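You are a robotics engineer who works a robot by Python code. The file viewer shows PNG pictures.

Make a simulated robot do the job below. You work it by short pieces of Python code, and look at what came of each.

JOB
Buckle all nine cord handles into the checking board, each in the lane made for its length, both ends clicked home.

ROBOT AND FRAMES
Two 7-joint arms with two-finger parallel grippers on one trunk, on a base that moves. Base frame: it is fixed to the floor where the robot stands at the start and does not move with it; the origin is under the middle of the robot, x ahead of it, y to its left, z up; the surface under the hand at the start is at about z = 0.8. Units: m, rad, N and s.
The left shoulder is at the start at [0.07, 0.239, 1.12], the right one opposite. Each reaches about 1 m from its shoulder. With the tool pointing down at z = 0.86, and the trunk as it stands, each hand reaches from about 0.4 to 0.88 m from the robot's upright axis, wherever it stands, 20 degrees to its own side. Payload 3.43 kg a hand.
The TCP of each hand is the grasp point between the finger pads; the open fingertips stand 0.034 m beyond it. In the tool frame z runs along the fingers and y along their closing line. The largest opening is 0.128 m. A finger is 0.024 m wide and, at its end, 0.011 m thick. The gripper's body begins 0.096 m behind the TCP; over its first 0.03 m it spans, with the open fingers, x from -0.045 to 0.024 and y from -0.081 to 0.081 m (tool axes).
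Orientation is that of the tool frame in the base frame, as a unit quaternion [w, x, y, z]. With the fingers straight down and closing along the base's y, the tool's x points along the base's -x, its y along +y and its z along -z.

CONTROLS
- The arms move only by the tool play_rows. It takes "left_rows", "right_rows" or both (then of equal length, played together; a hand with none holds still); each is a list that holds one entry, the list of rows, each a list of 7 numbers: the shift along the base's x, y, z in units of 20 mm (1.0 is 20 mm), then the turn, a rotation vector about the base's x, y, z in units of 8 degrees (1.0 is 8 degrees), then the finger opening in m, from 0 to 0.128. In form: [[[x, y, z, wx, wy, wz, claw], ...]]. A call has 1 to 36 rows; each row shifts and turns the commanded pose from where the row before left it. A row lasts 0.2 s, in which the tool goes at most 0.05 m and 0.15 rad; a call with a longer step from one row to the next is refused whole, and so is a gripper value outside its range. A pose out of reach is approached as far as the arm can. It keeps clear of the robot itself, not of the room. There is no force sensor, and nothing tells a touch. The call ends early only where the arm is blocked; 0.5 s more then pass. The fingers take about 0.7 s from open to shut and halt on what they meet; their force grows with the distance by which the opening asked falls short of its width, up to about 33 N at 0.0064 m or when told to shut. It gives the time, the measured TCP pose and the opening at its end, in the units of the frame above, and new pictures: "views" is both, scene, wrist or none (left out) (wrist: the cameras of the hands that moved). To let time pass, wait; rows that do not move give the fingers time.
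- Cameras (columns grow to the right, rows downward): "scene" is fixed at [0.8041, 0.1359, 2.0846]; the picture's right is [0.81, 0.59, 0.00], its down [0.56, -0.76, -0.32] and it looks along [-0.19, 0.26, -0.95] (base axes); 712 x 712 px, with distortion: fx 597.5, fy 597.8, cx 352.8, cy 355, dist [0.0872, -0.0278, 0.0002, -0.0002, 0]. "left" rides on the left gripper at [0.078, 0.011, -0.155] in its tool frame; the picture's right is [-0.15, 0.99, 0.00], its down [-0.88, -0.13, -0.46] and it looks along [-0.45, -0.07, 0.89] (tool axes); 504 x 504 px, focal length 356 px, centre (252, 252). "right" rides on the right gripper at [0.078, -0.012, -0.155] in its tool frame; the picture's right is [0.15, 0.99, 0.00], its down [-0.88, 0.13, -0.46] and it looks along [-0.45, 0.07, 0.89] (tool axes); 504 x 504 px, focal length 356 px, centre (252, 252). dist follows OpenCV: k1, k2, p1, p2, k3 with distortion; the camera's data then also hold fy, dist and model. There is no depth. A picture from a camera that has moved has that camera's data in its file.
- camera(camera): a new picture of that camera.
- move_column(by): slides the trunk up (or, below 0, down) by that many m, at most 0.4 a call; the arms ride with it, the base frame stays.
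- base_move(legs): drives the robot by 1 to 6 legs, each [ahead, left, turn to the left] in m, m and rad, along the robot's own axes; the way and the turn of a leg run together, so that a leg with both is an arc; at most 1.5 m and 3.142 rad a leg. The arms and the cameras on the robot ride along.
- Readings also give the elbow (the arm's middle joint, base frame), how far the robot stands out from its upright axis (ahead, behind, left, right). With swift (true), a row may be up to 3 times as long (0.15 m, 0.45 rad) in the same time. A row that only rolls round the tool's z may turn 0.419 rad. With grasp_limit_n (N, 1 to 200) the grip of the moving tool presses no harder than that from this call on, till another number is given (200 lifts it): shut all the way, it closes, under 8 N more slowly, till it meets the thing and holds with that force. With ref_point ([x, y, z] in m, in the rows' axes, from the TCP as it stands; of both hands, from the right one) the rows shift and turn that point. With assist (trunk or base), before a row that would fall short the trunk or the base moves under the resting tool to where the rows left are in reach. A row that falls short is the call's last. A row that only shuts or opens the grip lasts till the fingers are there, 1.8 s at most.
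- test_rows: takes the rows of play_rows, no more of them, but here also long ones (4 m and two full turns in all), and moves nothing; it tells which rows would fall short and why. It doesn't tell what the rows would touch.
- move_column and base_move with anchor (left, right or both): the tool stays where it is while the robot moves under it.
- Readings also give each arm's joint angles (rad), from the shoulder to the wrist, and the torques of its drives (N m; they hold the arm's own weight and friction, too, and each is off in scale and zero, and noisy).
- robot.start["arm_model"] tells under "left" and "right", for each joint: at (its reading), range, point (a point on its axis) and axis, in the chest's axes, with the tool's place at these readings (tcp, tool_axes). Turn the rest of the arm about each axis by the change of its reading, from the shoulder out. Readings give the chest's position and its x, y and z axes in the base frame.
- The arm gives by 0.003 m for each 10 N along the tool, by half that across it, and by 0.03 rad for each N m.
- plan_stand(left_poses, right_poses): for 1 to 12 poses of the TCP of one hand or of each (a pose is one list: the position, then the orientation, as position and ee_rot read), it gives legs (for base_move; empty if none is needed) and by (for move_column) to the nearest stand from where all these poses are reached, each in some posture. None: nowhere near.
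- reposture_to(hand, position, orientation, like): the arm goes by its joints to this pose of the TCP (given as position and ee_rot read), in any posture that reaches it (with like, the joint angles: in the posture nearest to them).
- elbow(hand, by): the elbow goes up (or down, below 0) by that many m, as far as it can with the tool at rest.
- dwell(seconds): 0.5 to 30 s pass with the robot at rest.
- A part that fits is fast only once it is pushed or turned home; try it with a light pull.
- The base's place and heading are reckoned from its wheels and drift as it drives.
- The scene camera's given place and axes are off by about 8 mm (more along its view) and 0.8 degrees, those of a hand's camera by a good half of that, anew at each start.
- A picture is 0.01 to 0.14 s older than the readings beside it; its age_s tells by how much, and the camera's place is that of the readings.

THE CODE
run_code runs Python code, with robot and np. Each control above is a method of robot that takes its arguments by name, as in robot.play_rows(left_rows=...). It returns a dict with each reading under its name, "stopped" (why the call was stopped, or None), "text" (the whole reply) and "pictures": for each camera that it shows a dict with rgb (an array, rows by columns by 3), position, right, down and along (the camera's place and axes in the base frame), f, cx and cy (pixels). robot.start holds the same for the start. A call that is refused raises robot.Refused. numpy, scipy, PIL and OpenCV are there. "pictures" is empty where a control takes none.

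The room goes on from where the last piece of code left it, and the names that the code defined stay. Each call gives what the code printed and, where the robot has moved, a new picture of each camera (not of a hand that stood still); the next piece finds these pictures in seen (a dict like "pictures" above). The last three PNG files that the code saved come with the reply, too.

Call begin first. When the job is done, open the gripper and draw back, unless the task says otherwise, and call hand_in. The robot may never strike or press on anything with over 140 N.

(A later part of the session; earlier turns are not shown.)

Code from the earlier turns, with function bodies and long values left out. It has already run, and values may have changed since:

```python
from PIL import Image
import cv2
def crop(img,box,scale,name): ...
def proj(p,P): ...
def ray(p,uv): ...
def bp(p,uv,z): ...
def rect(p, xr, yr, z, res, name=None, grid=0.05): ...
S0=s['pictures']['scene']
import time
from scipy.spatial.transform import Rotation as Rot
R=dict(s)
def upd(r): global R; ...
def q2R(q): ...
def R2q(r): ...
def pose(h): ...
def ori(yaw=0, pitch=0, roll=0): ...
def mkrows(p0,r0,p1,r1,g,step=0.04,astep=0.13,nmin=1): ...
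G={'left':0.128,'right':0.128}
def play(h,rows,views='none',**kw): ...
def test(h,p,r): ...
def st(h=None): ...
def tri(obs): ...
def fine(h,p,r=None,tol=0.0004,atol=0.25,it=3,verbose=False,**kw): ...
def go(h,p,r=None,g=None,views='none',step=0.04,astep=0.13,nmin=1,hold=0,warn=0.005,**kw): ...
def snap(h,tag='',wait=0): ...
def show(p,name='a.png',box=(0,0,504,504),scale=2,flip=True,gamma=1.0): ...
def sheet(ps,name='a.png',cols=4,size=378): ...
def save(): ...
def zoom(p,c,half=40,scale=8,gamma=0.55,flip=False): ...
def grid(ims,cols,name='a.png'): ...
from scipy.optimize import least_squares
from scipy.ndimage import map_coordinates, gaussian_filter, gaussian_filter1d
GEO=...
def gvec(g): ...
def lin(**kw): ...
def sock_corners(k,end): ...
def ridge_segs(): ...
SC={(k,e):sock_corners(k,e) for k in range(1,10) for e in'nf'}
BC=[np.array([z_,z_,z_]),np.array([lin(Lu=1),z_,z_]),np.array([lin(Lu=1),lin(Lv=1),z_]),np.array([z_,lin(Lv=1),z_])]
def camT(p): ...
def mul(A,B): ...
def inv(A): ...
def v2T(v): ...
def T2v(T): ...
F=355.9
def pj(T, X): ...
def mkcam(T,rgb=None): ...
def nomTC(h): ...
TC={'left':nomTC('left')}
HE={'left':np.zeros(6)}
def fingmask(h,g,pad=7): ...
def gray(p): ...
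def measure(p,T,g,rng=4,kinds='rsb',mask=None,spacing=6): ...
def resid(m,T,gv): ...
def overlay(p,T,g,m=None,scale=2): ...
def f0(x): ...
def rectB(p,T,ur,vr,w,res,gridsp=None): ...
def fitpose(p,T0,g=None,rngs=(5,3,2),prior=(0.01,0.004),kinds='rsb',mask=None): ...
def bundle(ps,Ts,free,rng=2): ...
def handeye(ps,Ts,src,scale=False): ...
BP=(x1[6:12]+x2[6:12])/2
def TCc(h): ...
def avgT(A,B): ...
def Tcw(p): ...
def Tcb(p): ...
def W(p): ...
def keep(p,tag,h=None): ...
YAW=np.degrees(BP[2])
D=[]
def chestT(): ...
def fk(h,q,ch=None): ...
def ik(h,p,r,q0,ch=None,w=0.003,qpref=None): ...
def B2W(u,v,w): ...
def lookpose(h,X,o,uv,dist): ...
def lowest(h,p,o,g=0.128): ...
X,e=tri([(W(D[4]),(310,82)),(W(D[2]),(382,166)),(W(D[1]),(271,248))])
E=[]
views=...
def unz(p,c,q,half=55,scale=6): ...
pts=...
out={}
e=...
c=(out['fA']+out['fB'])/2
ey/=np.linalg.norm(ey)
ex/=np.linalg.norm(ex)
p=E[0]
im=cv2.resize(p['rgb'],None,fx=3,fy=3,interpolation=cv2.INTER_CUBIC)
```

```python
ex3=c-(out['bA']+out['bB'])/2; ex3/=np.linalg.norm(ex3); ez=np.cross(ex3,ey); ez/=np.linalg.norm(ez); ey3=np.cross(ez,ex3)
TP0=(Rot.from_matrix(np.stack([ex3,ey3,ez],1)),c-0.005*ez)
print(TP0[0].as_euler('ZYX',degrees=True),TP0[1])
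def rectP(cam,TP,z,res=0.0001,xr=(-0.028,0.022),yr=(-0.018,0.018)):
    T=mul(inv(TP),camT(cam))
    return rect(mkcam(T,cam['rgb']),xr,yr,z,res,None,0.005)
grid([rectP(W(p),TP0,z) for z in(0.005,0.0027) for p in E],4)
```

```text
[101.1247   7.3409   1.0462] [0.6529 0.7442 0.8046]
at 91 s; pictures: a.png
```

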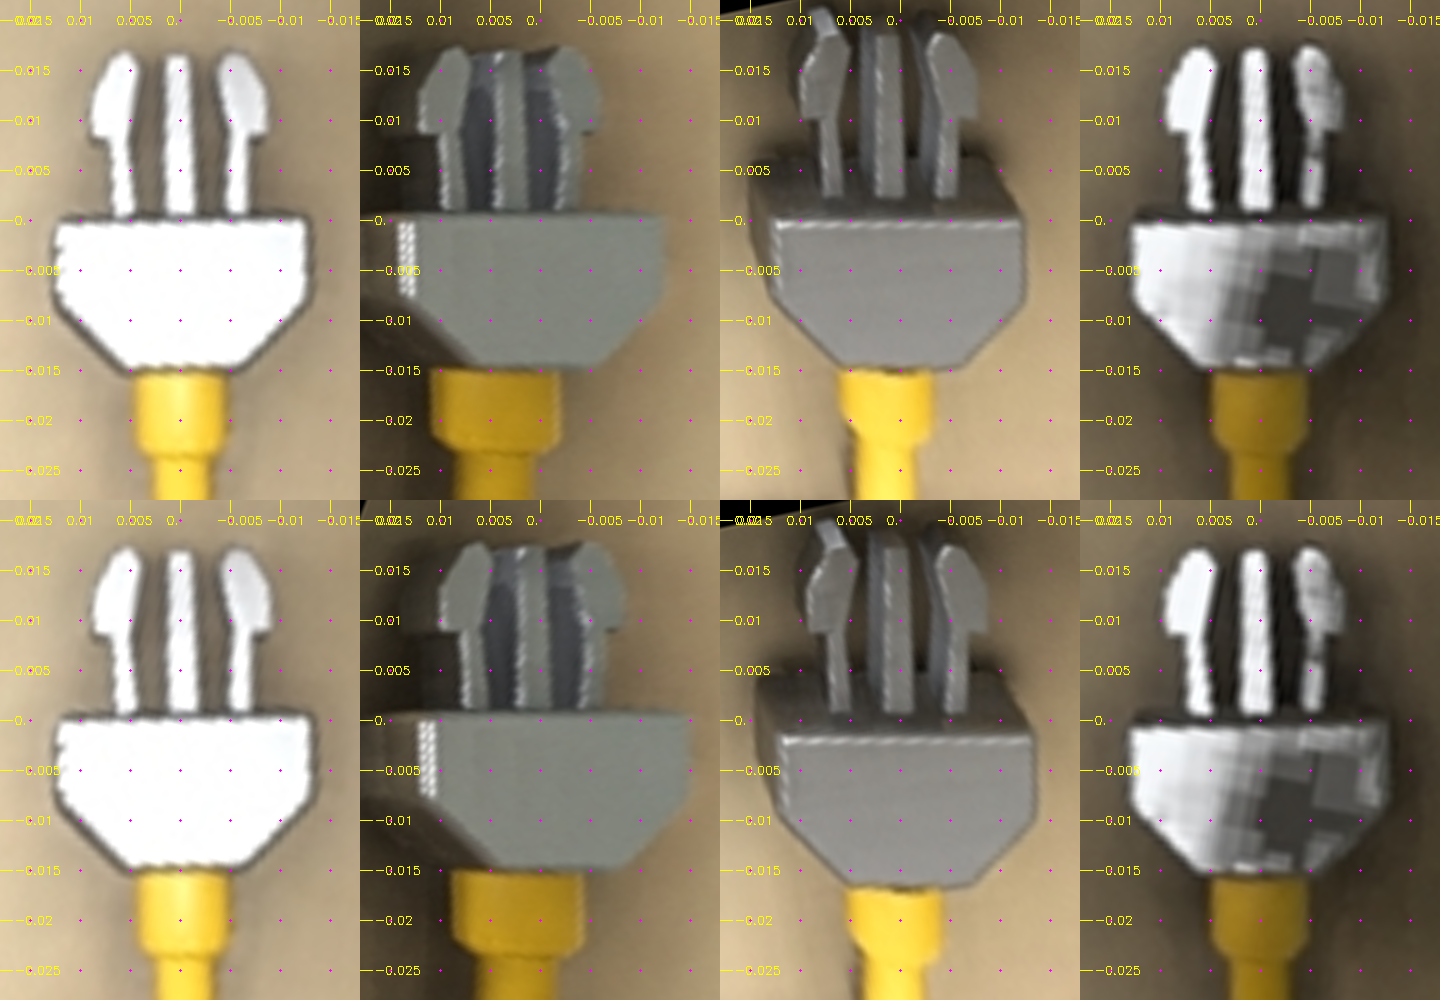

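```python
BODY=np.array([(0,12.6),(-7.8,12.6),(-15,5.6),(-15,-5.6),(-7.8,-12.6),(0,-12.6)])/1000; HB=0.0048; HP=0.0024
SIDE=np.array([(0,4.6),(9,5.2),(15.5,4.0),(17,5.4),(16.2,6.7),(12,8.8),(8.8,8.8),(8.6,7.2),(0,6.5)])/1000
PR=[np.array([(0,-1.5),(16.5,-1.15),(17,0),(16.5,1.15),(0,1.5)])/1000,SIDE,(SIDE*[1,-1])[::-1]]
HF=np.zeros((600,400),np.float32)  # half thickness, 0.1mm cells, x from -40mm, y from -20mm
def _pf(P): return np.round(np.c_[(P[:,1]+.02)*1e4,(P[:,0]+.04)*1e4]).astype(np.int32)
for P in PR: cv2.fillPoly(HF,[_pf(P)],HP)
cv2.fillPoly(HF,[_pf(BODY)],HB)
yy=np.arange(400)/1e4-.02
HF[165:250]=np.sqrt(np.maximum(0.0045**2-yy**2,0)); HF[:165]=np.sqrt(np.maximum(0.0028**2-yy**2,0))
def _samples():
    Xs=[];Ds=[];Ws=[]
    def seg(a,b,w):
        a,b=np.array(a),np.array(b); l=np.linalg.norm(b-a); n=max(1,int(l/0.0009))
        for f in (np.arange(n)+.5)/n: Xs.append(a+f*(b-a));Ds.append((b-a)/l);Ws.append(w)
    for P,hh,closed in [(BODY,HB,1)]+[(P,HP,0) for P in PR]:
        for i in range(len(P)-1+closed):
            a,b=P[i],P[(i+1)%len(P)]
            seg([*a,hh],[*b,hh],1.0); seg([*a,-hh],[*b,-hh],0.4)
    for a in BODY[[0,1,4,5]]: seg([*a,HB],[*a,-HB],0.4)
    return np.array(Xs),np.array(Ds),np.array(Ws)
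PX,PD,PW=_samples()
def pvis(cp):
    d=cp-PX; d/=np.linalg.norm(d,axis=1,keepdims=True)
    Q=PX[:,None]+d[:,None]*np.arange(0.0008,0.02,0.0004)[None,:,None]
    i=np.clip(((Q[...,0]+.04)*1e4).astype(int),0,599); j=np.clip(((Q[...,1]+.02)*1e4).astype(int),0,399)
    return ~(np.abs(Q[...,2])<HF[i,j]-0.00005).any(1)
def grads(p,sg):
    k=('gr',sg)
    if k not in p:
        I=np.sqrt(p['rgb'].astype(np.float32)/255+0.02)
        p[k]=(gaussian_filter(I,(sg,sg,0),order=(0,1,0)),gaussian_filter(I,(sg,sg,0),order=(1,0,0)))
    return p[k]
def gmag(p,uv,N,sg):
    gx,gy=grads(p,sg); sh=uv.shape[:-1]
    u=uv.reshape(-1,2).astype(np.float32); n=len(u); pad=(-n)%1000
    u=np.vstack([u,np.zeros((pad,2),np.float32)]).reshape(-1,1000,2)
    a=cv2.remap(gx,u,None,cv2.INTER_CUBIC).reshape(-1,3)[:n].reshape(*sh,3); b=cv2.remap(gy,u,None,cv2.INTER_CUBIC).reshape(-1,3)[:n].reshape(*sh,3)
    return np.linalg.norm(a*N[...,0:1]+b*N[...,1:2],axis=-1)
def pedges(T,TP,mask,xmax=1):
    Tc=mul(inv(TP),T); v=pvis(Tc[1])&(PX[:,0]<xmax)
    uv=pj(Tc,PX); d=pj(Tc,PX+PD*1e-4)-uv; l=np.linalg.norm(d,axis=1); d/=l[:,None]+1e-12
    ii=np.clip(uv.astype(int),0,503); v&=(uv>3).all(1)&(uv<500).all(1)
    if mask is not None: v&=mask[ii[:,1],ii[:,0]]==0
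    return np.where(v)[0],uv[v],np.stack([-d[v,1],d[v,0]],1),PW[v]*np.minimum(1,l[v]/np.median(l))
def PT(x,y,z,yaw,pitch=0,roll=0): return (Rot.from_euler('ZYX',[yaw,pitch,roll],degrees=True),np.array([x,y,z],float))
def pstr(TP): return f"{np.round(TP[1]*1000,1)} ypr {np.round(TP[0].as_euler('ZYX',degrees=True),1)}"
def coarse(p,T,TP,rxy=0.008,ryaw=15,mask=None):
    best=(-1,)
    for dy in np.arange(-ryaw,ryaw+.1,2.5):
        TQ=(Rot.from_euler('z',dy,degrees=True)*TP[0],TP[1])
        idx,uv,N,w=pedges(T,TQ,mask)
        g=np.arange(-rxy,rxy+1e-6,0.0005); O=np.array([[a,b,0] for a in g for b in g])
        du=pj(T,TQ[1]+O)-pj(T,TQ[1])
        sc=(np.minimum(gmag(p,uv[None]+du[:,None],N[None],0.8),0.12)*w).sum(1)/w.sum()
        j=sc.argmax()
        if sc[j]>best[0]: best=(sc[j],(TQ[0],TQ[1]+O[j]))
    return best[1]
def fitplug(views,TP,sig=(3,3,10,.003,.003,.0005),rngs=(1.5,1.25,1.0,1.0),xmax=1,prior=None):
    # views: (pic, camera pose in working frame, mask). sig: roll,pitch,yaw deg (plug axes), xyz (working frame)
    T0=prior or TP
    def mk(x): return (T0[0]*Rot.from_rotvec(x[:3]),T0[1]+x[3:])
    x=np.r_[(T0[0].inv()*TP[0]).as_rotvec(),TP[1]-T0[1]]; sg=np.r_[np.radians(sig[:3]),sig[3:]]
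    for rng in rngs:
        ms=[]
        for p,T,mask in views:
            idx,uv,N,w=pedges(T,mk(x),mask,xmax); ts=np.arange(-rng-.25,rng+.26,.125)
            Gm=gmag(p,uv[:,None]+ts[None,:,None]*N[:,None],N[:,None],0.6)
            j=Gm.argmax(1); ok=(j>0)&(j<len(ts)-1); g0=Gm.max(1)
            ok&=g0>0.015
            ms.append((T,idx[ok],(uv+ts[j][:,None]*N)[ok],N[ok],(w*np.minimum(1,g0/0.06))[ok]))
        def f(x):
            TQ=mk(x)
            return np.concatenate([((pj(mul(inv(TQ),T),PX[i])-M)*N).sum(1)*w/0.5 for T,i,M,N,w in ms]+[x/sg*1.5])
        def rho(z):
            n=len(z)-6; o=np.empty((3,len(z))); t=1+z; o[0]=np.log(t);o[1]=1/t;o[2]=-1/t**2
            o[0,n:]=z[n:];o[1,n:]=1;o[2,n:]=0; return o
        o=least_squares(f,x,loss=rho,x_scale=[.01,.01,.01,.0003,.0003,.0003]); x=o.x
    return mk(x),(len(o.fun)-6,round(float(np.median(np.abs(o.fun[:-6]))*.5),2))
def pover(p,T,TP,half=45,scale=5,gamma=0.7,draw=True):
    c=np.round(pj(T,TP[1])[0]); im=zoom(p,c,half,scale,gamma).copy()
    if draw:
        idx,uv,N,w=pedges(T,TP,None)
        for q,i in zip(uv,idx):
            z=((q-c+half+.5)*scale-.5)*16; cv2.circle(im,(int(z[0]),int(z[1])),14,(255,0,0) if PW[i]==1 else (0,90,255),-1,cv2.LINE_AA,4)
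    return im
t0=time.time()
TY,inf=fitplug([(p,Tcw(p),None) for p in E],TP0,sig=(10,10,10,.003,.003,.003)); print(pstr(TY),inf,time.time()-t0)
ims=[pover(p,Tcw(p),TY,55,3) for p in E]
for p in E:
    T1,inf=fitplug([(p,Tcw(p),None)],TY,sig=(10,10,10,.003,.003,.0003)); print(pstr(T1),inf); ims.append(pover(p,Tcw(p),T1,55,3))
grid(ims,4)
```

```text
[652.8 744.1 804.8] ypr [101.6   9.2   0.8] (874, 0.33) 0.4976804256439209
[653.1 744.6 804.6] ypr [102.1   4.    0.7] (216, 0.23)
[652.4 744.4 804.8] ypr [101.1  10.1   1.7] (204, 0.21)
[652.7 744.3 805.1] ypr [101.5   9.4   0.3] (267, 0.14)
[652.4 744.4 804.8] ypr [102.1   3.2   2.9] (232, 0.24)
at 91 s; pictures: a.png
```

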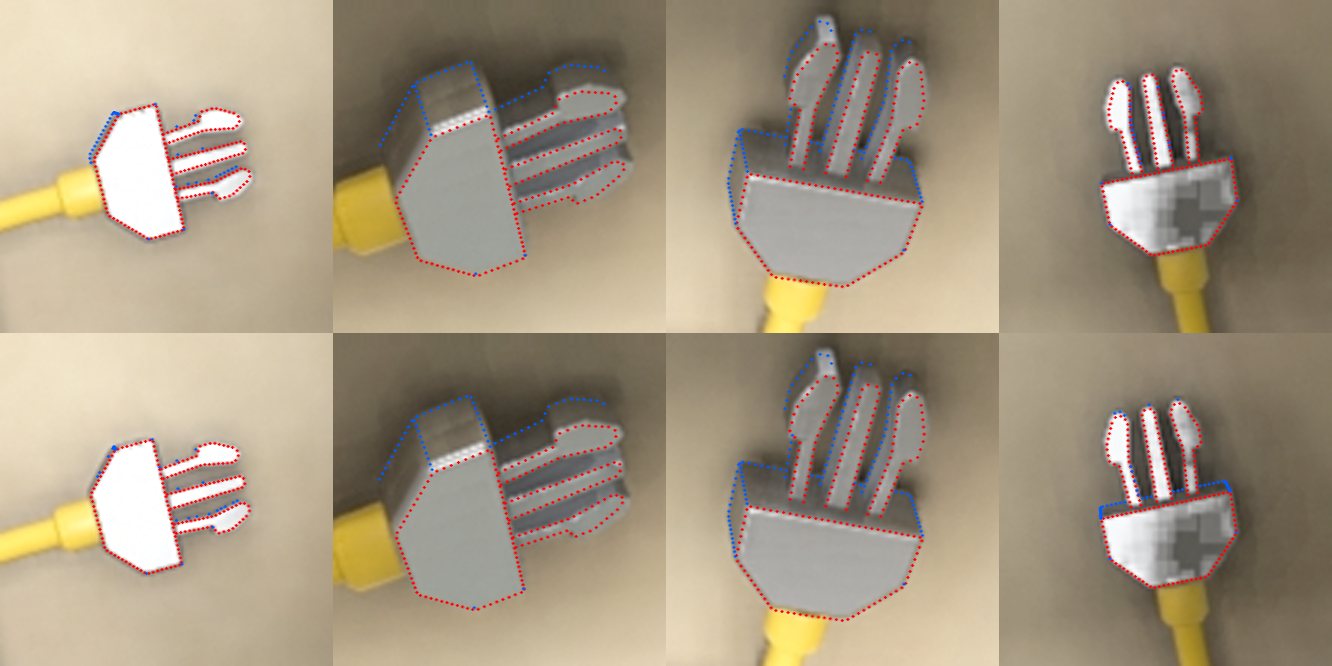

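```python
def seed(p,uv_body,uv_tip,z=0.8048,T=None):
    c=mkcam(T or Tcw(p)); a=bp(c,np.array(uv_body,float),z+HB); b=bp(c,np.array(uv_tip,float),z+HP); d=b-a; d[2]=0; d/=np.linalg.norm(d)
    o=(a+d*0.007+b-d*0.017)/2
    return PT(o[0],o[1],z,np.degrees(np.arctan2(d[1],d[0])))
def vw(p): return (p,Tcw(p),fingmask(p['hand'],p.get('g',0.128),2))
def locate(ps,TP,rxy=0.005,ryaw=12,**kw):
    p=ps[0]; TP=coarse(p,Tcw(p),TP,rxy,ryaw,vw(p)[2])
    TP,inf=fitplug([vw(p)],TP,**kw)
    if len(ps)>1: TP,inf=fitplug([vw(p) for p in ps],TP,rngs=(2,1.5,1,1),**kw)
    return TP,inf
PL={}; ims=[]
for nm,ps,a,b in [('pinkN',[D[4],E[3],D[2]],(167,40),(161,3)),('blackN',[D[4],E[3],D[2]],(53,91),(45,60)),('purpleF',[D[4],E[0],E[1]],(268,160),(270,184)),('tealR',[D[4],E[0],E[3]],(285,230),(264,231)),('pinkF',[D[4],D[2]],(226,259),(230,275)),('blackF',[D[2]],(224,308),(224,320)),('purpleN',[D[0],D[3]],(208,67),(204,42)),('blueL',[D[0],D[3]],(109,22),(135,22))]:
    PL[nm],inf=locate(ps,seed(ps[0],a,b),sig=(4,6,10,.003,.003,.0007)); print(nm,pstr(PL[nm]),inf)
    ims+=[pover(p,Tcw(p),PL[nm],35,3) for p in ps[:2]]
grid(ims,6)
print('black case',tri([(W(D[3]),(232,199)),(W(D[0]),(25,131)),(W(D[1]),(3,123))]))
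for z in(0.80,0.95): print(z,[bp(W(D[3]),np.array(uv,float),z)[:2] for uv in[(258,165),(240,125),(68,255),(118,270)]])
print('back edge',[bp(W(D[4]),np.array(uv,float),0.8)[:2] for uv in[(110,304),(380,266)]])
```

```text
pinkN [609.6 627.5 804.6] ypr [-173.6    5.1    2.9] (675, 0.26)
blackN [644.5 525.5 804.6] ypr [-174.5    5.9    1.5] (708, 0.22)
purpleF [729.7 707.3 804.3] ypr [11.  -1.8 -0.9] (656, 0.25)
tealR [804.6 719.3 805.7] ypr [-89.1  -1.2   1.7] (659, 0.26)
pinkF [848.4 658.2 805.5] ypr [10.8 -4.8 -1.1] (432, 0.15)
blackF [860.2 544.6 804.9] ypr [ 0.2 -5.7 -3.6] (133, 0.24)
purpleN [415.8 660.  805.3] ypr [-171.    -5.3    0.1] (526, 0.24)
blueL [379.5 574.3 804.4] ypr [96.2 -0.5  0.3] (468, 0.23)
black case (array([0.4714, 0.54  , 0.9428]), [[-0.5, 1.4], [1.2, -0.1], [-0.7, -1.5]])
0.8 [array([0.4766, 0.5648]), array([0.4302, 0.5451]), array([0.5913, 0.3041]), array([0.6167, 0.3673])]
0.95 [array([0.4406, 0.5628]), array([0.4104, 0.55  ]), array([0.5151, 0.3934]), array([0.5317, 0.4344])]
back edge [array([0.9135, 0.4988]), array([0.8693, 0.8464])]
at 91 s; pictures: a.png
```

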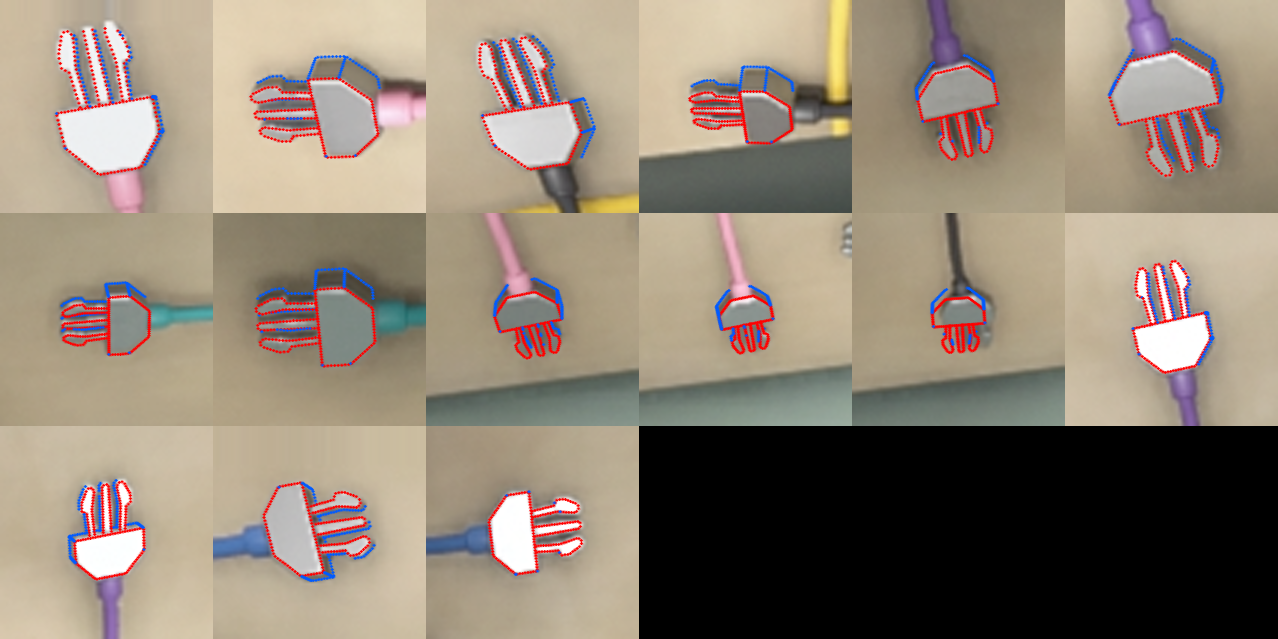

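```python
def GT(mode,s_=0.013,zt=0.0305):
    return (Rot.from_matrix(np.diag([1,-1,-1.])),np.array([s_,0,zt])) if mode=='cam' else (Rot.from_matrix(np.diag([-1,1,-1.])),np.array([-s_,0,zt]))
def Ttool(p): return mul(Tcw(p),inv(TCc(p['hand'])))
def rel(h,dp,dr=(0,0,0),g=None,step=0.02,astep=0.1,nmin=1,hold=0,**kw):
    if g is None: g=G[h]
    G[h]=g
    return play(h,mkrows(np.zeros(3),Rot.identity(),dp,Rot.from_rotvec(dr),g,step,astep,nmin)+[[0]*6+[g]]*hold,**kw)
def relT(h,Tnow,Tgoal,**kw):
    return rel(h,Tgoal[1]-Tnow[1],(Tgoal[0]*Tnow[0].inv()).as_rotvec(),**kw)
def up(T,dz): return (T[0],T[1]+[0,0,dz])
def grip(h,g,n=1,**kw):
    G[h]=g; r=play(h,[[0]*6+[g]]*n,**kw); return R[h+'_opening']
def gerr(TP,Tt,Gd):
    A=mul(inv(Tt),TP); return np.round((A[1]-Gd[1])*1000,2),np.round(np.degrees((A[0]*Gd[0].inv()).as_rotvec()),1)
def hover(h,TP,Gd,dz=0.03,g=0.044):
    Tg=mul(TP,inv(Gd)); t=test(h,Tg[1]+[0,0,dz],Tg[0])
    if not t.startswith('every'): print(t); return None
    go(h,Tg[1]+[0,0,dz],Tg[0],g=g,step=0.03); return True
def refine(h,TP,rxy=0.003,ryaw=5,sig=(1,1,10,.003,.003,.0002),wait=0.5):
    p=snap(h,'g',wait); TQ,inf=locate([p],TP,rxy,ryaw,sig=sig); return p,TQ,inf
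h='left'; Gd=GT('cam'); TP=PL['pinkN']
go(h,[0.63,0.66,0.93],ori(YAW))
hover(h,TP,Gd)
p,TP,inf=refine(h,TP); print(pstr(TP),inf,gerr(TP,Ttool(p),Gd)); ims=[pover(p,Tcw(p),TP,55,4)]
relT(h,Ttool(p),up(mul(TP,inv(Gd)),0.011),step=0.01)
p,TP,inf=refine(h,TP); print(pstr(TP),inf,gerr(TP,Ttool(p),Gd)); ims+=[pover(p,Tcw(p),TP,55,4)]
grid(ims,2)
```

```text
[610.2 627.7 804.6] ypr [-174.1    5.7    3.1] (257, 0.16) (array([ 0.96,  0.72, 29.26]), array([ 0.4, -0.7,  0.6]))
[610.6 628.2 804.7] ypr [-174.1    6.7    3.6] (244, 0.24) (array([ 1.13,  0.62, 11.03]), array([ 0.5, -0.9,  0.1]))
at 97 s; pictures: scene, left, a.png
```

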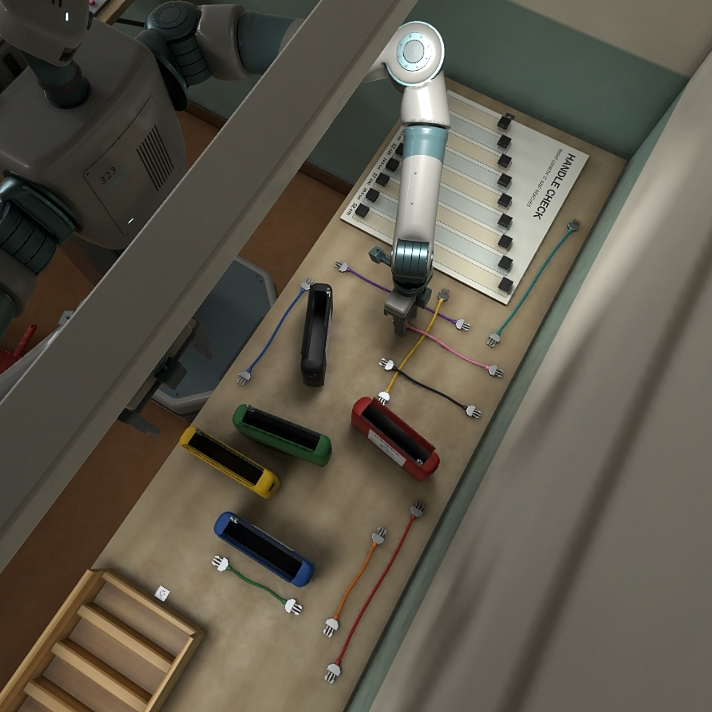

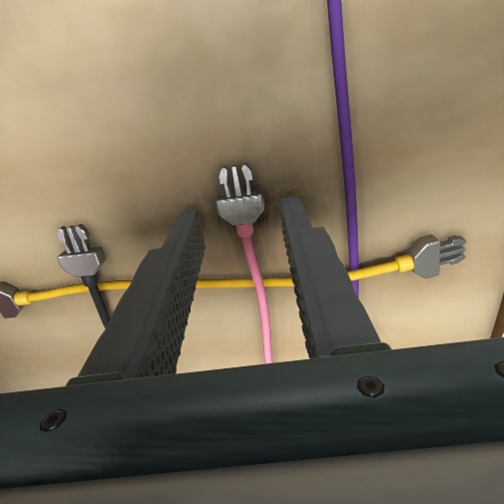

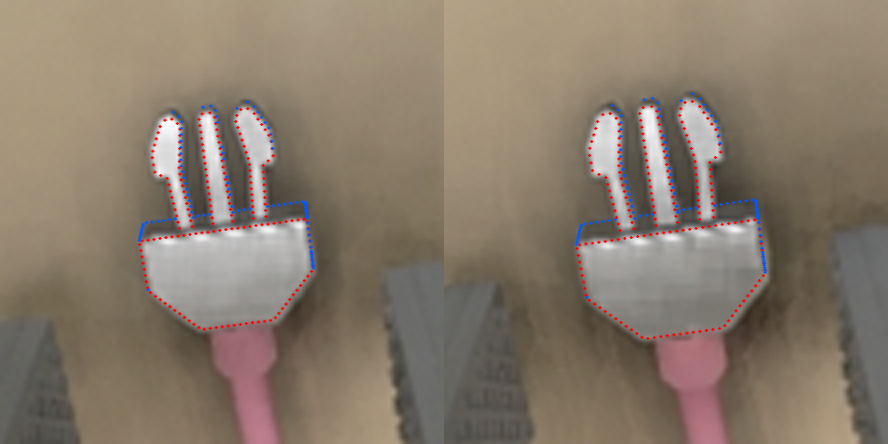

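```python
def noroll(TP):
    y,p_,r_=TP[0].as_euler('ZYX',degrees=True); return PT(*TP[1],y,p_,0)
TP=PT(*TP[1],-174.1,6,0)
relT(h,Ttool(p),mul(TP,inv(Gd)),step=0.004)
p,TP2,inf=refine(h,TP); print(pstr(TP2),inf,gerr(TP2,Ttool(p),Gd),Ttool(p)[1],R['left_joint torques']); ims=[pover(p,Tcw(p),TP2,55,4)]
e=mul(noroll(TP2),inv(Gd))[1]-Ttool(p)[1]; print(e*1000)
if np.linalg.norm(e)<0.0012:
    print(grip(h,0.0))
    p=snap(h,'held',0.5)
    TH,inf=fitplug([(p,TCc(h),None)],Gd,sig=(1,3,3,.002,.002,.0003)); print(pstr(TH),inf,gerr(TH,(Rot.identity(),np.zeros(3)),Gd))
    ims+=[pover(p,TCc(h),TH,55,4)]
grid(ims,2)
```

```text
[610.2 627.5 804.7] ypr [-174.2    6.9    0.5] (235, 0.25) (array([ 0.98, -0.14, -0.81]), array([ 0.5, -0.8, -0.1])) [0.6209 0.6288 0.8357] [34.78, -0.85, 8.64, -0.12, -0.03, -0.27, -0.16]
[-1.5113 -0.2965  0.8466]
at 98 s; pictures: scene, left, a.png
```

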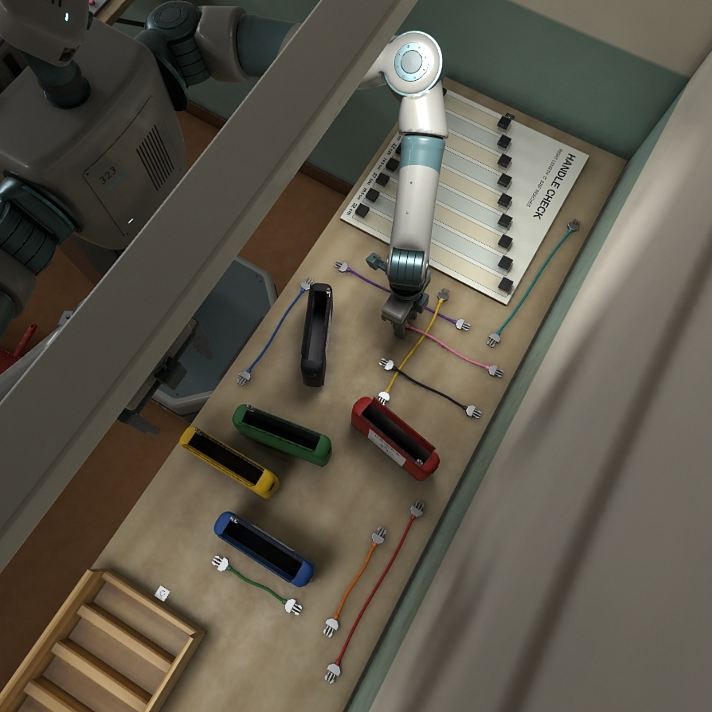

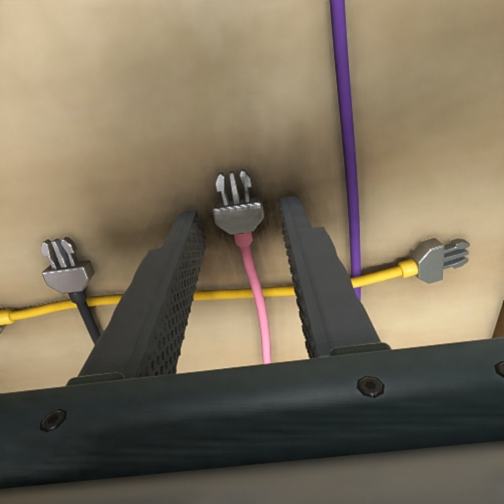

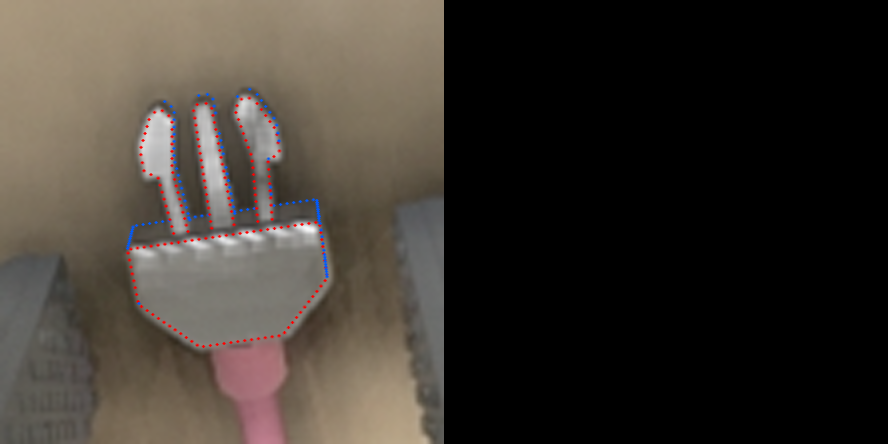

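```python
I0=(Rot.identity(),np.zeros(3))
rel(h,[-0.0011,-0.0002,0.0003],hold=1)
p,TP2,inf=refine(h,TP); print(pstr(TP2),inf,gerr(TP2,Ttool(p),Gd),Ttool(p)[1]); ims=[pover(p,Tcw(p),TP2,55,4)]
TH0=mul(inv(Ttool(p)),TP2)
print(grip(h,0.0))
p=snap(h,'held',0.5)
TH,inf=fitplug([(p,TCc(h),None)],TH0,sig=(1,3,3,.002,.002,.0003)); print(pstr(TH),inf,gerr(TH,I0,Gd))
ims+=[pover(p,TCc(h),TH,55,4),pover(p,TCc(h),TH,55,4,draw=False)]
grid(ims,3)
```

```text
[609.9 627.9 804.7] ypr [-174.2    7.     0.6] (246, 0.2) (array([ 0.03, -0.01, -1.46]), array([ 0.5, -0.9, -0.1])) [0.6197 0.6289 0.835 ]
0.025
[12.7 -0.2 29. ] ypr [  -0.6   -2.8 -178.8] (239, 0.15) (array([-0.28, -0.16, -1.52]), array([ 1.2, -2.9, -0.5]))
at 101 s; pictures: scene, left, a.png
```

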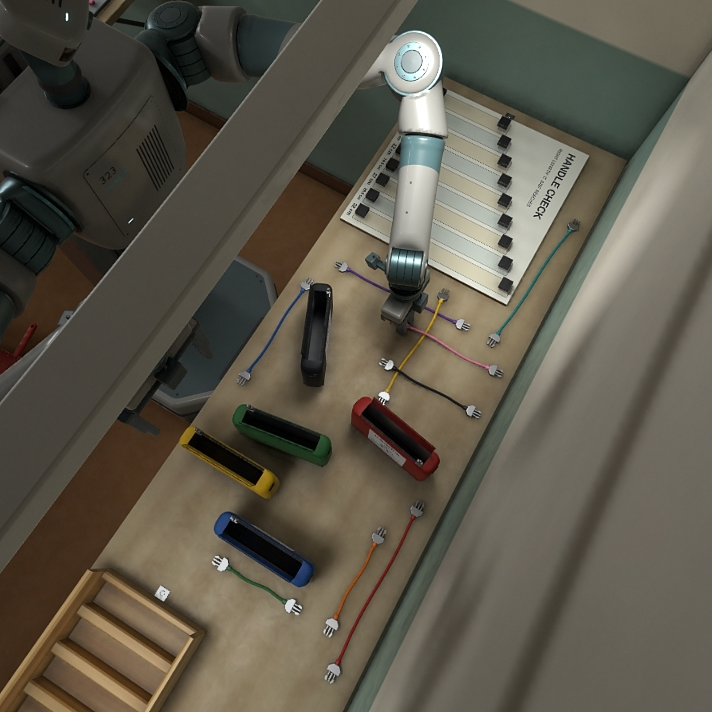

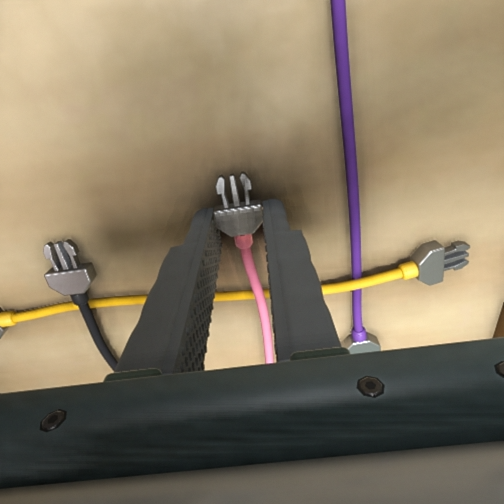

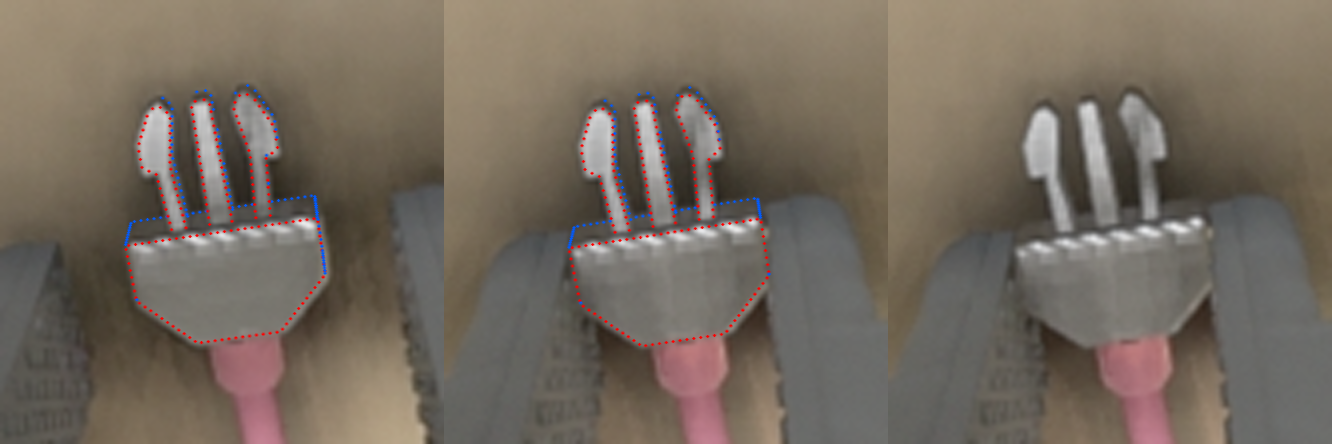

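```python
t=test('right',[0.52,0.33,1.15],ori(80,48)); print(t)
if t.startswith('every'): go('right',[0.52,0.33,1.15],ori(80,48))
go(h,[0.625,0.632,0.88],step=0.015)
go(h,[0.64,0.635,0.97],ori(YAW),step=0.02)
a=snap('right','side',0.5)
go(h,[0.64,0.64,1.07],ori(YAW),step=0.02)
b=snap('right','side',1.0)
sheet([a,b],'a.png',2,700)
```

```text
every row is in reach
at 110 s; pictures: scene, right, left, a.png
```

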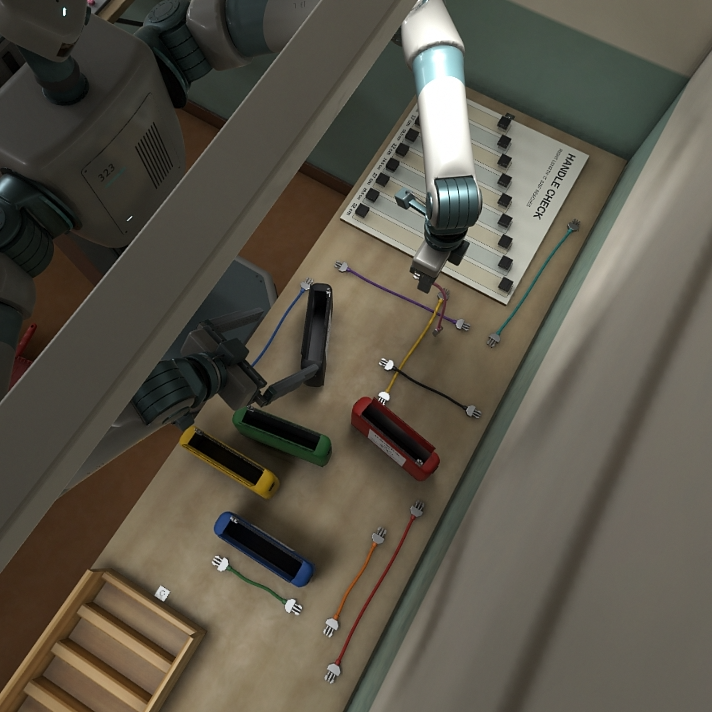

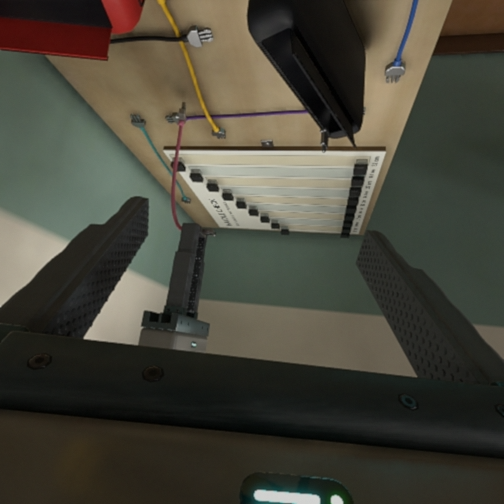

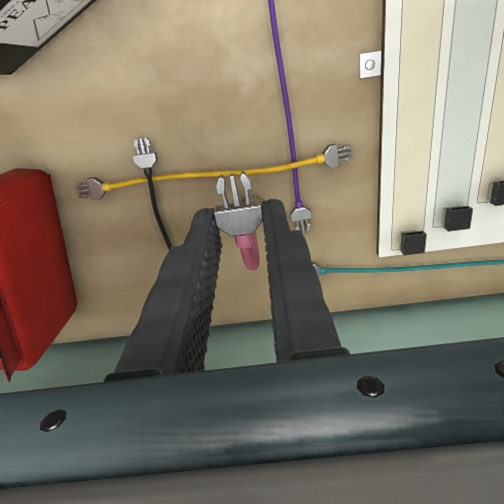

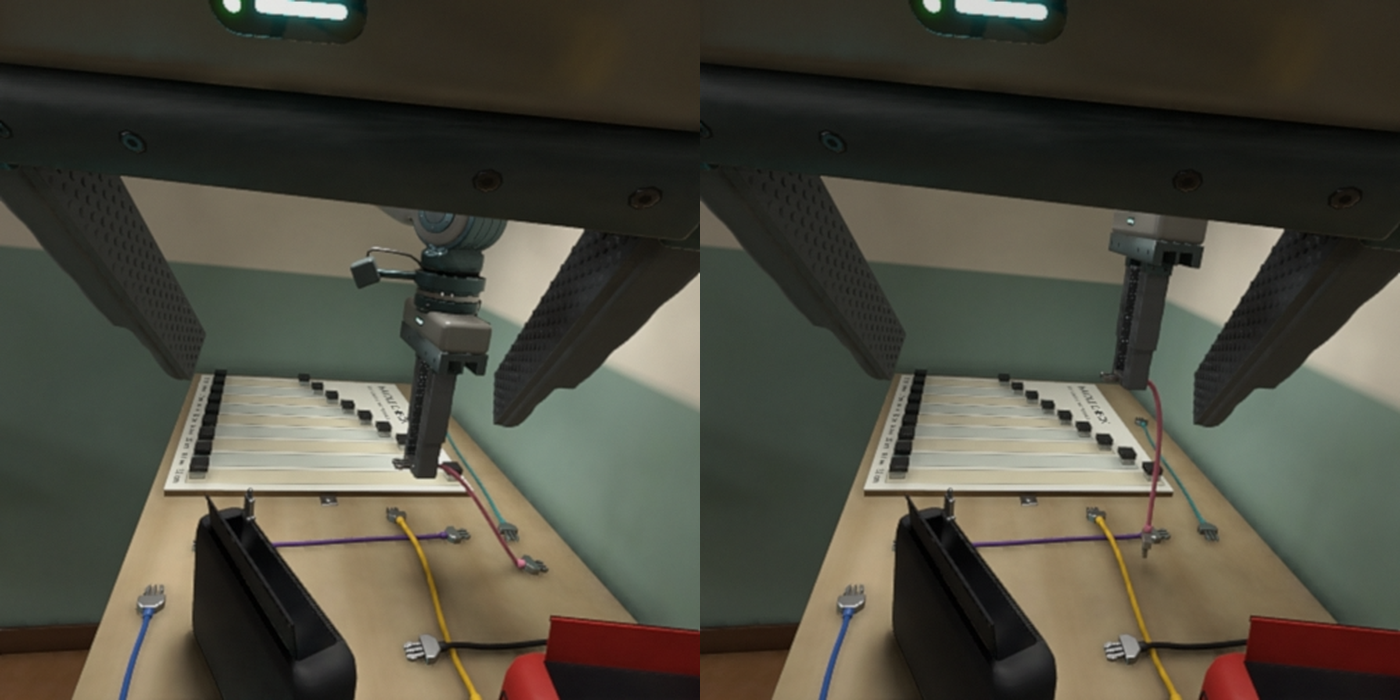

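```python
gv=gvec(GEO); TB=v2T(BP)
def BW(X): return TB[0].apply(X)+TB[1]
ca=lambda x,y:np.array([320+(x+.5)/4-.5,60+(y+.5)/4-.5]); cb=lambda x,y:np.array([200+(x+.5)/3.5-.5,240+(y+.5)/3.5-.5])
bc=lambda T:T[0].apply([-0.0068,0,0.003])+T[1]
cor=[(BW((SC[k]@gv).mean(0)),ca(*uv)) for k,uv in [((1,'n'),(481,130)),((9,'n'),(169,602)),((1,'f'),(737,252)),((9,'f'),(745,897)),((5,'n'),(329,358)),((5,'f'),(740,563))]]
cor+=[(BW(BC[i]@gv),ca(*uv)) for i,uv in enumerate([(80,634),(748,976),(1077,381),(446,86)])]
cor+=[(bc(PL['purpleN']),ca(96,826)),(bc(PL['purpleF']),ca(562,1058)),(bc(TY),ca(493,943)),(bc(PL['pinkN']),ca(331,1050)),(bc(PL['pinkF']),cb(1025,456)),(bc(PL['blackN']),cb(661,438)),(bc(PL['tealR']),cb(1030,343)),(bc(PL['blueL']),cb(368,160))]
def scam(x,rgb=None):
    T=mul(camT(S0),v2T(x)); M=T[0].as_matrix(); c=dict(S0); c.update(position=T[1],right=M[:,0],down=M[:,1],along=M[:,2]); 
    if rgb is not None: c['rgb']=rgb
    return c
o=least_squares(lambda x:np.r_[np.concatenate([proj(scam(x),X)-uv for X,uv in cor])/0.4,x[:3]/0.014,x[3:]/0.012],np.zeros(6),x_scale=.01)
SX=o.x; print(SX,np.round(o.fun[:-6]*.4,1))
def SCN(p=None): return scam(SX,(p or seen['scene'])['rgb'])
TC['right']=nomTC('right'); HE['right']=np.zeros(6)
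print(tri([(SCN(),(436,333)),(W(b),(183,103))]), pose(h)[0])
rect(SCN(S0),(0.25,1.0),(-0.2,1.35),0.805,0.001,'a.png',0.05);
```

```text
[ 0.002   0.017  -0.0104  0.0035  0.0078 -0.0007] [ 0.   0.  -0.1 -0.2  0.2 -0.  -0.5  0.1  0.2  0.2 -0.1 -0.5 -0.2 -1.2 -0.2  0.4  0.5  0.4 -0.3  0.  -0.1  0.6 -0.4 -0.6 -0.2  1.2 -0.1  0.4 -0.3 -0.6  0.4
  0.2  0.8 -0.9  0.3  0.3]
(array([0.6925, 0.6472, 0.8271]), [[-0.3, -0.9], [-1.1, -0.8]]) [0.6391 0.642  1.0691]
at 110 s; pictures: a.png
```

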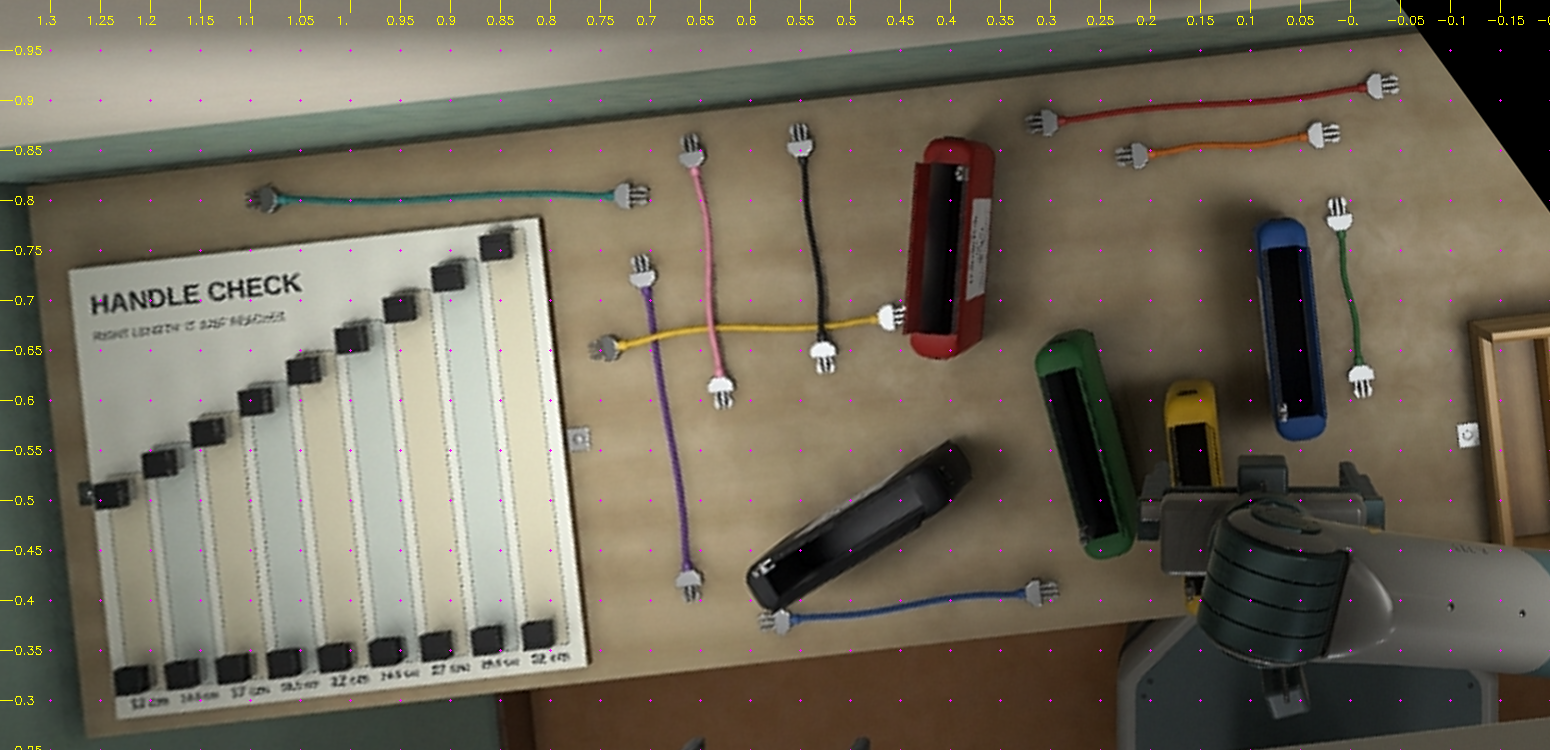

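```python
def lanev(k): return GEO['v9']+(9-k)*GEO['pitch']
ZC=(GEO['zt']+GEO['zb'])/2
def sockT(k,end):  # plug pose (board frame) when fully home
    return PT(GEO['un'],lanev(k),ZC,180) if end=='n' else PT(GEO['uf']+(k-1)*GEO['step'],lanev(k),ZC,0)
def back(T,d,dz=0): return (T[0],T[1]-T[0].apply([d,0,0])+[0,0,dz])
def TBW(): return v2T(BP)
def path(h,Ts,step=0.02,astep=0.1,run=True,**kw):
    p0,r0=pose(h); rows=[]
    for r1,p1 in Ts:
        rows+=mkrows(p0,r0,p1,r1,G[h],step,astep); p0,r0=p1,r1
    if not run:
        p0,r0=pose(h); rows=[]
        for r1,p1 in Ts:
            rows+=mkrows(p0,r0,p1,r1,G[h],0.12,0.4); p0,r0=p1,r1
        return robot.test_rows(**{h+'_rows':[[[float(x) for x in q] for q in rows[:36]]]})['text']
    return play(h,rows,**kw)
def layposes(L,S,theta,Gd,slack=0.008,wend=0.03,n=8,hs=0.045):
    # S: (u,v) of held shoulder at the end; theta: direction (deg, board) from S to the free tip
    Lt=L+0.065; d=np.array([np.cos(np.radians(theta)),np.sin(np.radians(theta))])
    A=np.array(S)+d*(Lt-slack); h0=Lt-0.047; r0=0.066; ph0=np.arctan2(h0,r0); c0=np.hypot(h0,r0)
    P=[(r0,h0+hs),(r0,h0+0.003)]
    ph1=np.arcsin(wend/(Lt-slack))
    for ph in np.linspace(ph0,ph1,n+1)[1:]:
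        c=(Lt-slack)-(Lt-slack-c0)*(ph/ph0)**1.6
        P.append((c*np.cos(ph),c*np.sin(ph)))
    return [mul(mul(TBW(),PT(*(A-d*r),w,theta+180)),inv(Gd)) for r,w in P],A
LP,A=layposes(0.195,(GEO['un']+0.03,lanev(4)),-27,Gd); print(A,[np.round(T[1],3) for T in LP])
lift=(pose(h)[1],pose(h)[0]*[1,1,0]+[0,0,LP[0][1][2]])
t=path(h,[lift]+LP,run=False); print(t)
if t.startswith('every'):
    path(h,[lift,LP[0]],step=0.02); upd(robot.dwell(seconds=1.5))
    a=snap('right','side')
    path(h,LP[1:5],step=0.015); b=snap('right','side')
    path(h,LP[5:],step=0.015); c=snap('right','side')
    grid([zoom(q,(260,200),110,2.4,0.8,True) for q in(a,b,c)],3)
```

```text
[0.3092 0.1702] [array([0.575, 0.982, 1.101]), array([0.575, 0.982, 1.059]), array([0.545, 0.993, 1.049]), array([0.516, 1.004, 1.036]), array([0.489, 1.015, 1.019]), array([0.464, 1.024, 0.997]), array([0.442, 1.032, 0.971]), array([0.425, 1.039, 0.941]), array([0.412, 1.044, 0.908]), array([0.404, 1.047, 0.873])]
every row is in reach
at 124 s; pictures: scene, left, a.png
```

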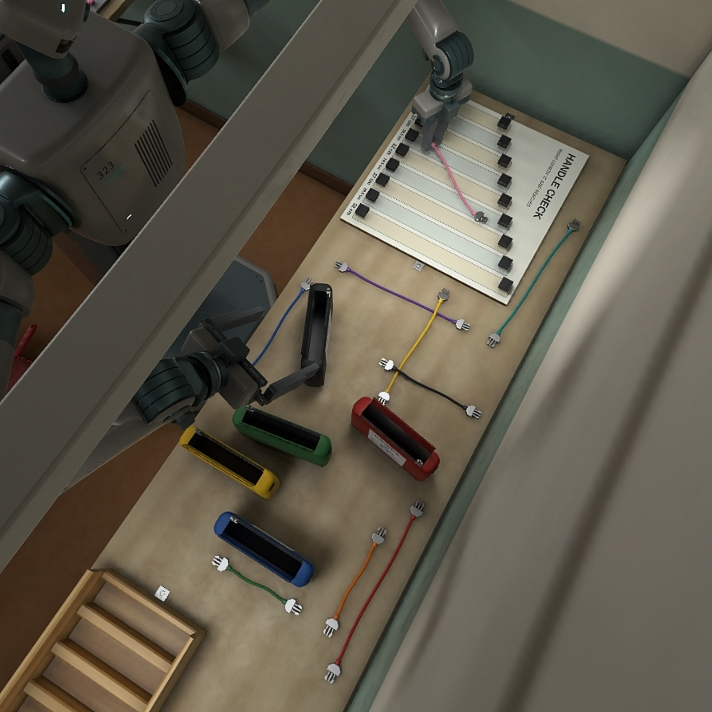

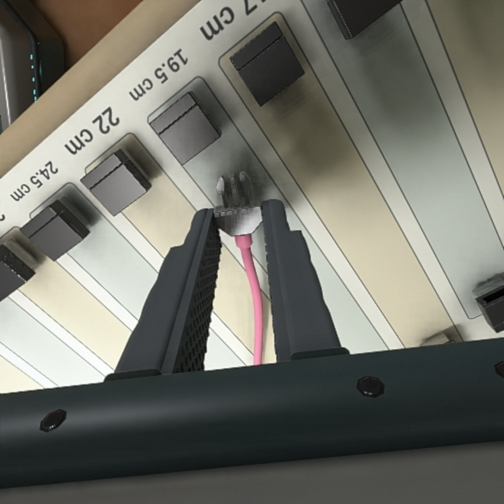

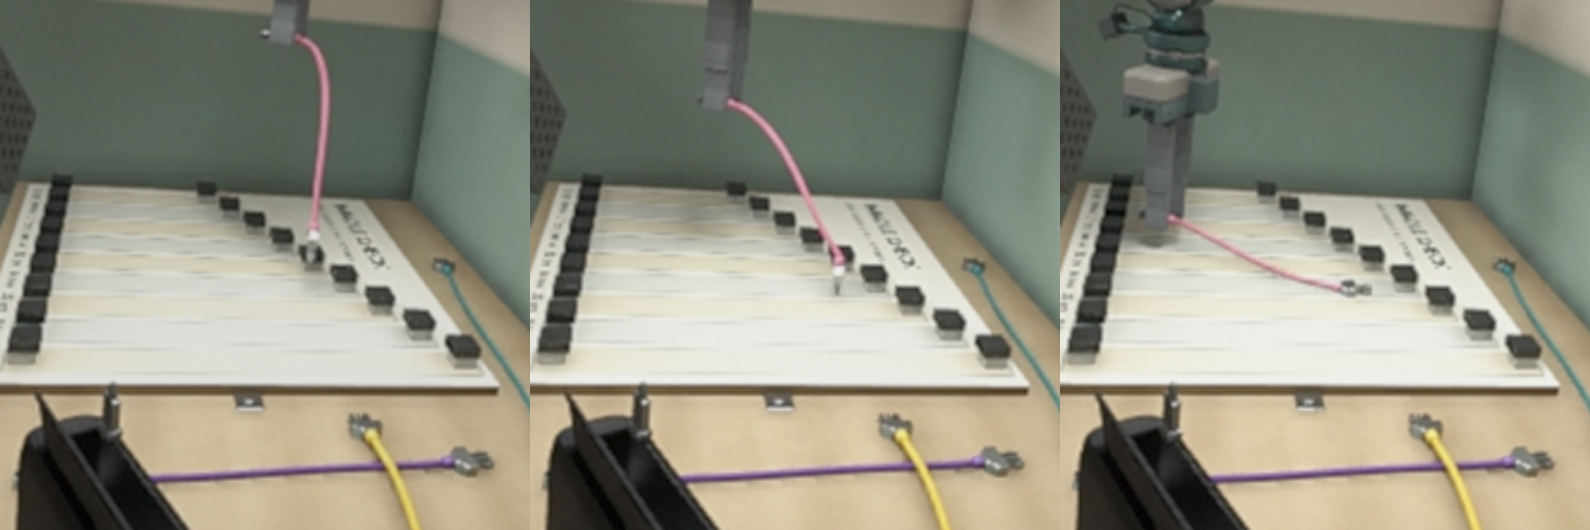

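```python
def boardpose(p,rngs=(4,2.5,1.5),extra=None):
    mask=fingmask(p['hand'],p['g'],5)
    if p['g']<0.06:
        c=pj(TCc(p['hand']),[0,0,0.03])[0]; cv2.circle(mask,(int(c[0]),int(c[1])),22,1,-1)
    T,m,x=fitpose(p,Tcb(p),rngs=rngs,prior=(0.004,0.0015),mask=mask)
    r=resid(m,T,gvec(GEO)); return T,(len(r),round(float(np.mean(np.abs(r)<0.5)),2),np.round(x[3:]*1000,1).tolist())
def held(p,TH,Gd):
    h=p['hand']; m=fingmask(h,p['g']+0.001,0)
    return fitplug([(p,TCc(h),m)],TH,sig=(.5,1,2,.002,.001,.0002))
def serr(TPb,k,end):
    A=mul(inv(sockT(k,end)),TPb); tip=A[0].apply([0.017,0,0])+A[1]
    return f"shoulder {np.round(A[1]*1000,2)} tip {np.round(tip*1000,2)} ypr {np.round(A[0].as_euler('ZYX',degrees=True),1)}",A,tip
def look(h,k,end,TH,wait=0.5,refit=True):
    p=snap(h,'s',wait); T,inf=boardpose(p); p['Tb']=T
    Tt=mul(T,inv(TCc(h)))
    if refit: TH,inf2=held(p,TH,Gd)
    else: inf2=None
    sname,A,tip=serr(mul(Tt,TH),k,end); print(sname,'| inhand',np.round(TH[1]*1000,1),inf,inf2)
    return p,Tt,TH,A,tip
def servo(h,k,end,TH,d=0.021,it=4,tol=0.0005,dz=0.0):
    goal=back(sockT(k,end),d,dz)
    for i in range(it+1):
        p,Tt,THm,A,tip=look(h,k,end,TH)
        ypr=A[0].as_euler('ZYX',degrees=True)
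        if abs(tip[1])<tol and abs(tip[2]-dz)<tol and abs(A[1][0]+d)<0.0015 and np.abs(ypr).max()<1.0: break
        if i==it: print('servo not converged'); break
        relT(h,mul(TBW(),Tt),mul(TBW(),mul(goal,inv(THm))),step=0.005,hold=1)
    return p,Tt,THm
def iview(p,TH,half=70,scale=3.5,draw=True):
    return pover(p,TCc(p['hand']),TH,half,scale,0.7,draw)
TH=(Rot.from_rotvec(np.radians([0.3,-1.0,-0.4]))*Gd[0],np.array([0.0128,-0.0002,0.0292]))
k,end=4,'n'
Tg=mul(TBW(),mul(back(sockT(k,end),0.025),inv(TH)))
go(h,Tg[1]+[0,0,0.008],Tg[0],step=0.01); go(h,Tg[1],Tg[0],step=0.01)
p,Tt,THm=servo(h,k,end,TH)
grid([iview(p,THm),iview(p,THm,draw=False)],2)
print(R['left_joint torques'])
```

```text
shoulder [-24.61  -0.86  -0.91] tip [-7.61 -0.7  -1.19] ypr [0.6 0.9 0.2] | inhand [12.9 -0.1 29.2] (682, 0.95, [0.5, -0.1, -0.8]) (249, 0.21)
shoulder [-21.22  -0.26   0.14] tip [-4.22 -0.29  0.19] ypr [-0.1 -0.2  0. ] | inhand [12.8 -0.1 29.2] (678, 0.95, [-0.2, -0.3, -0.4]) (243, 0.22)
[16.35, -6.11, 10.39, 1.15, 0.08, -0.3, -0.14]
at 128 s; pictures: scene, left, a.png
```

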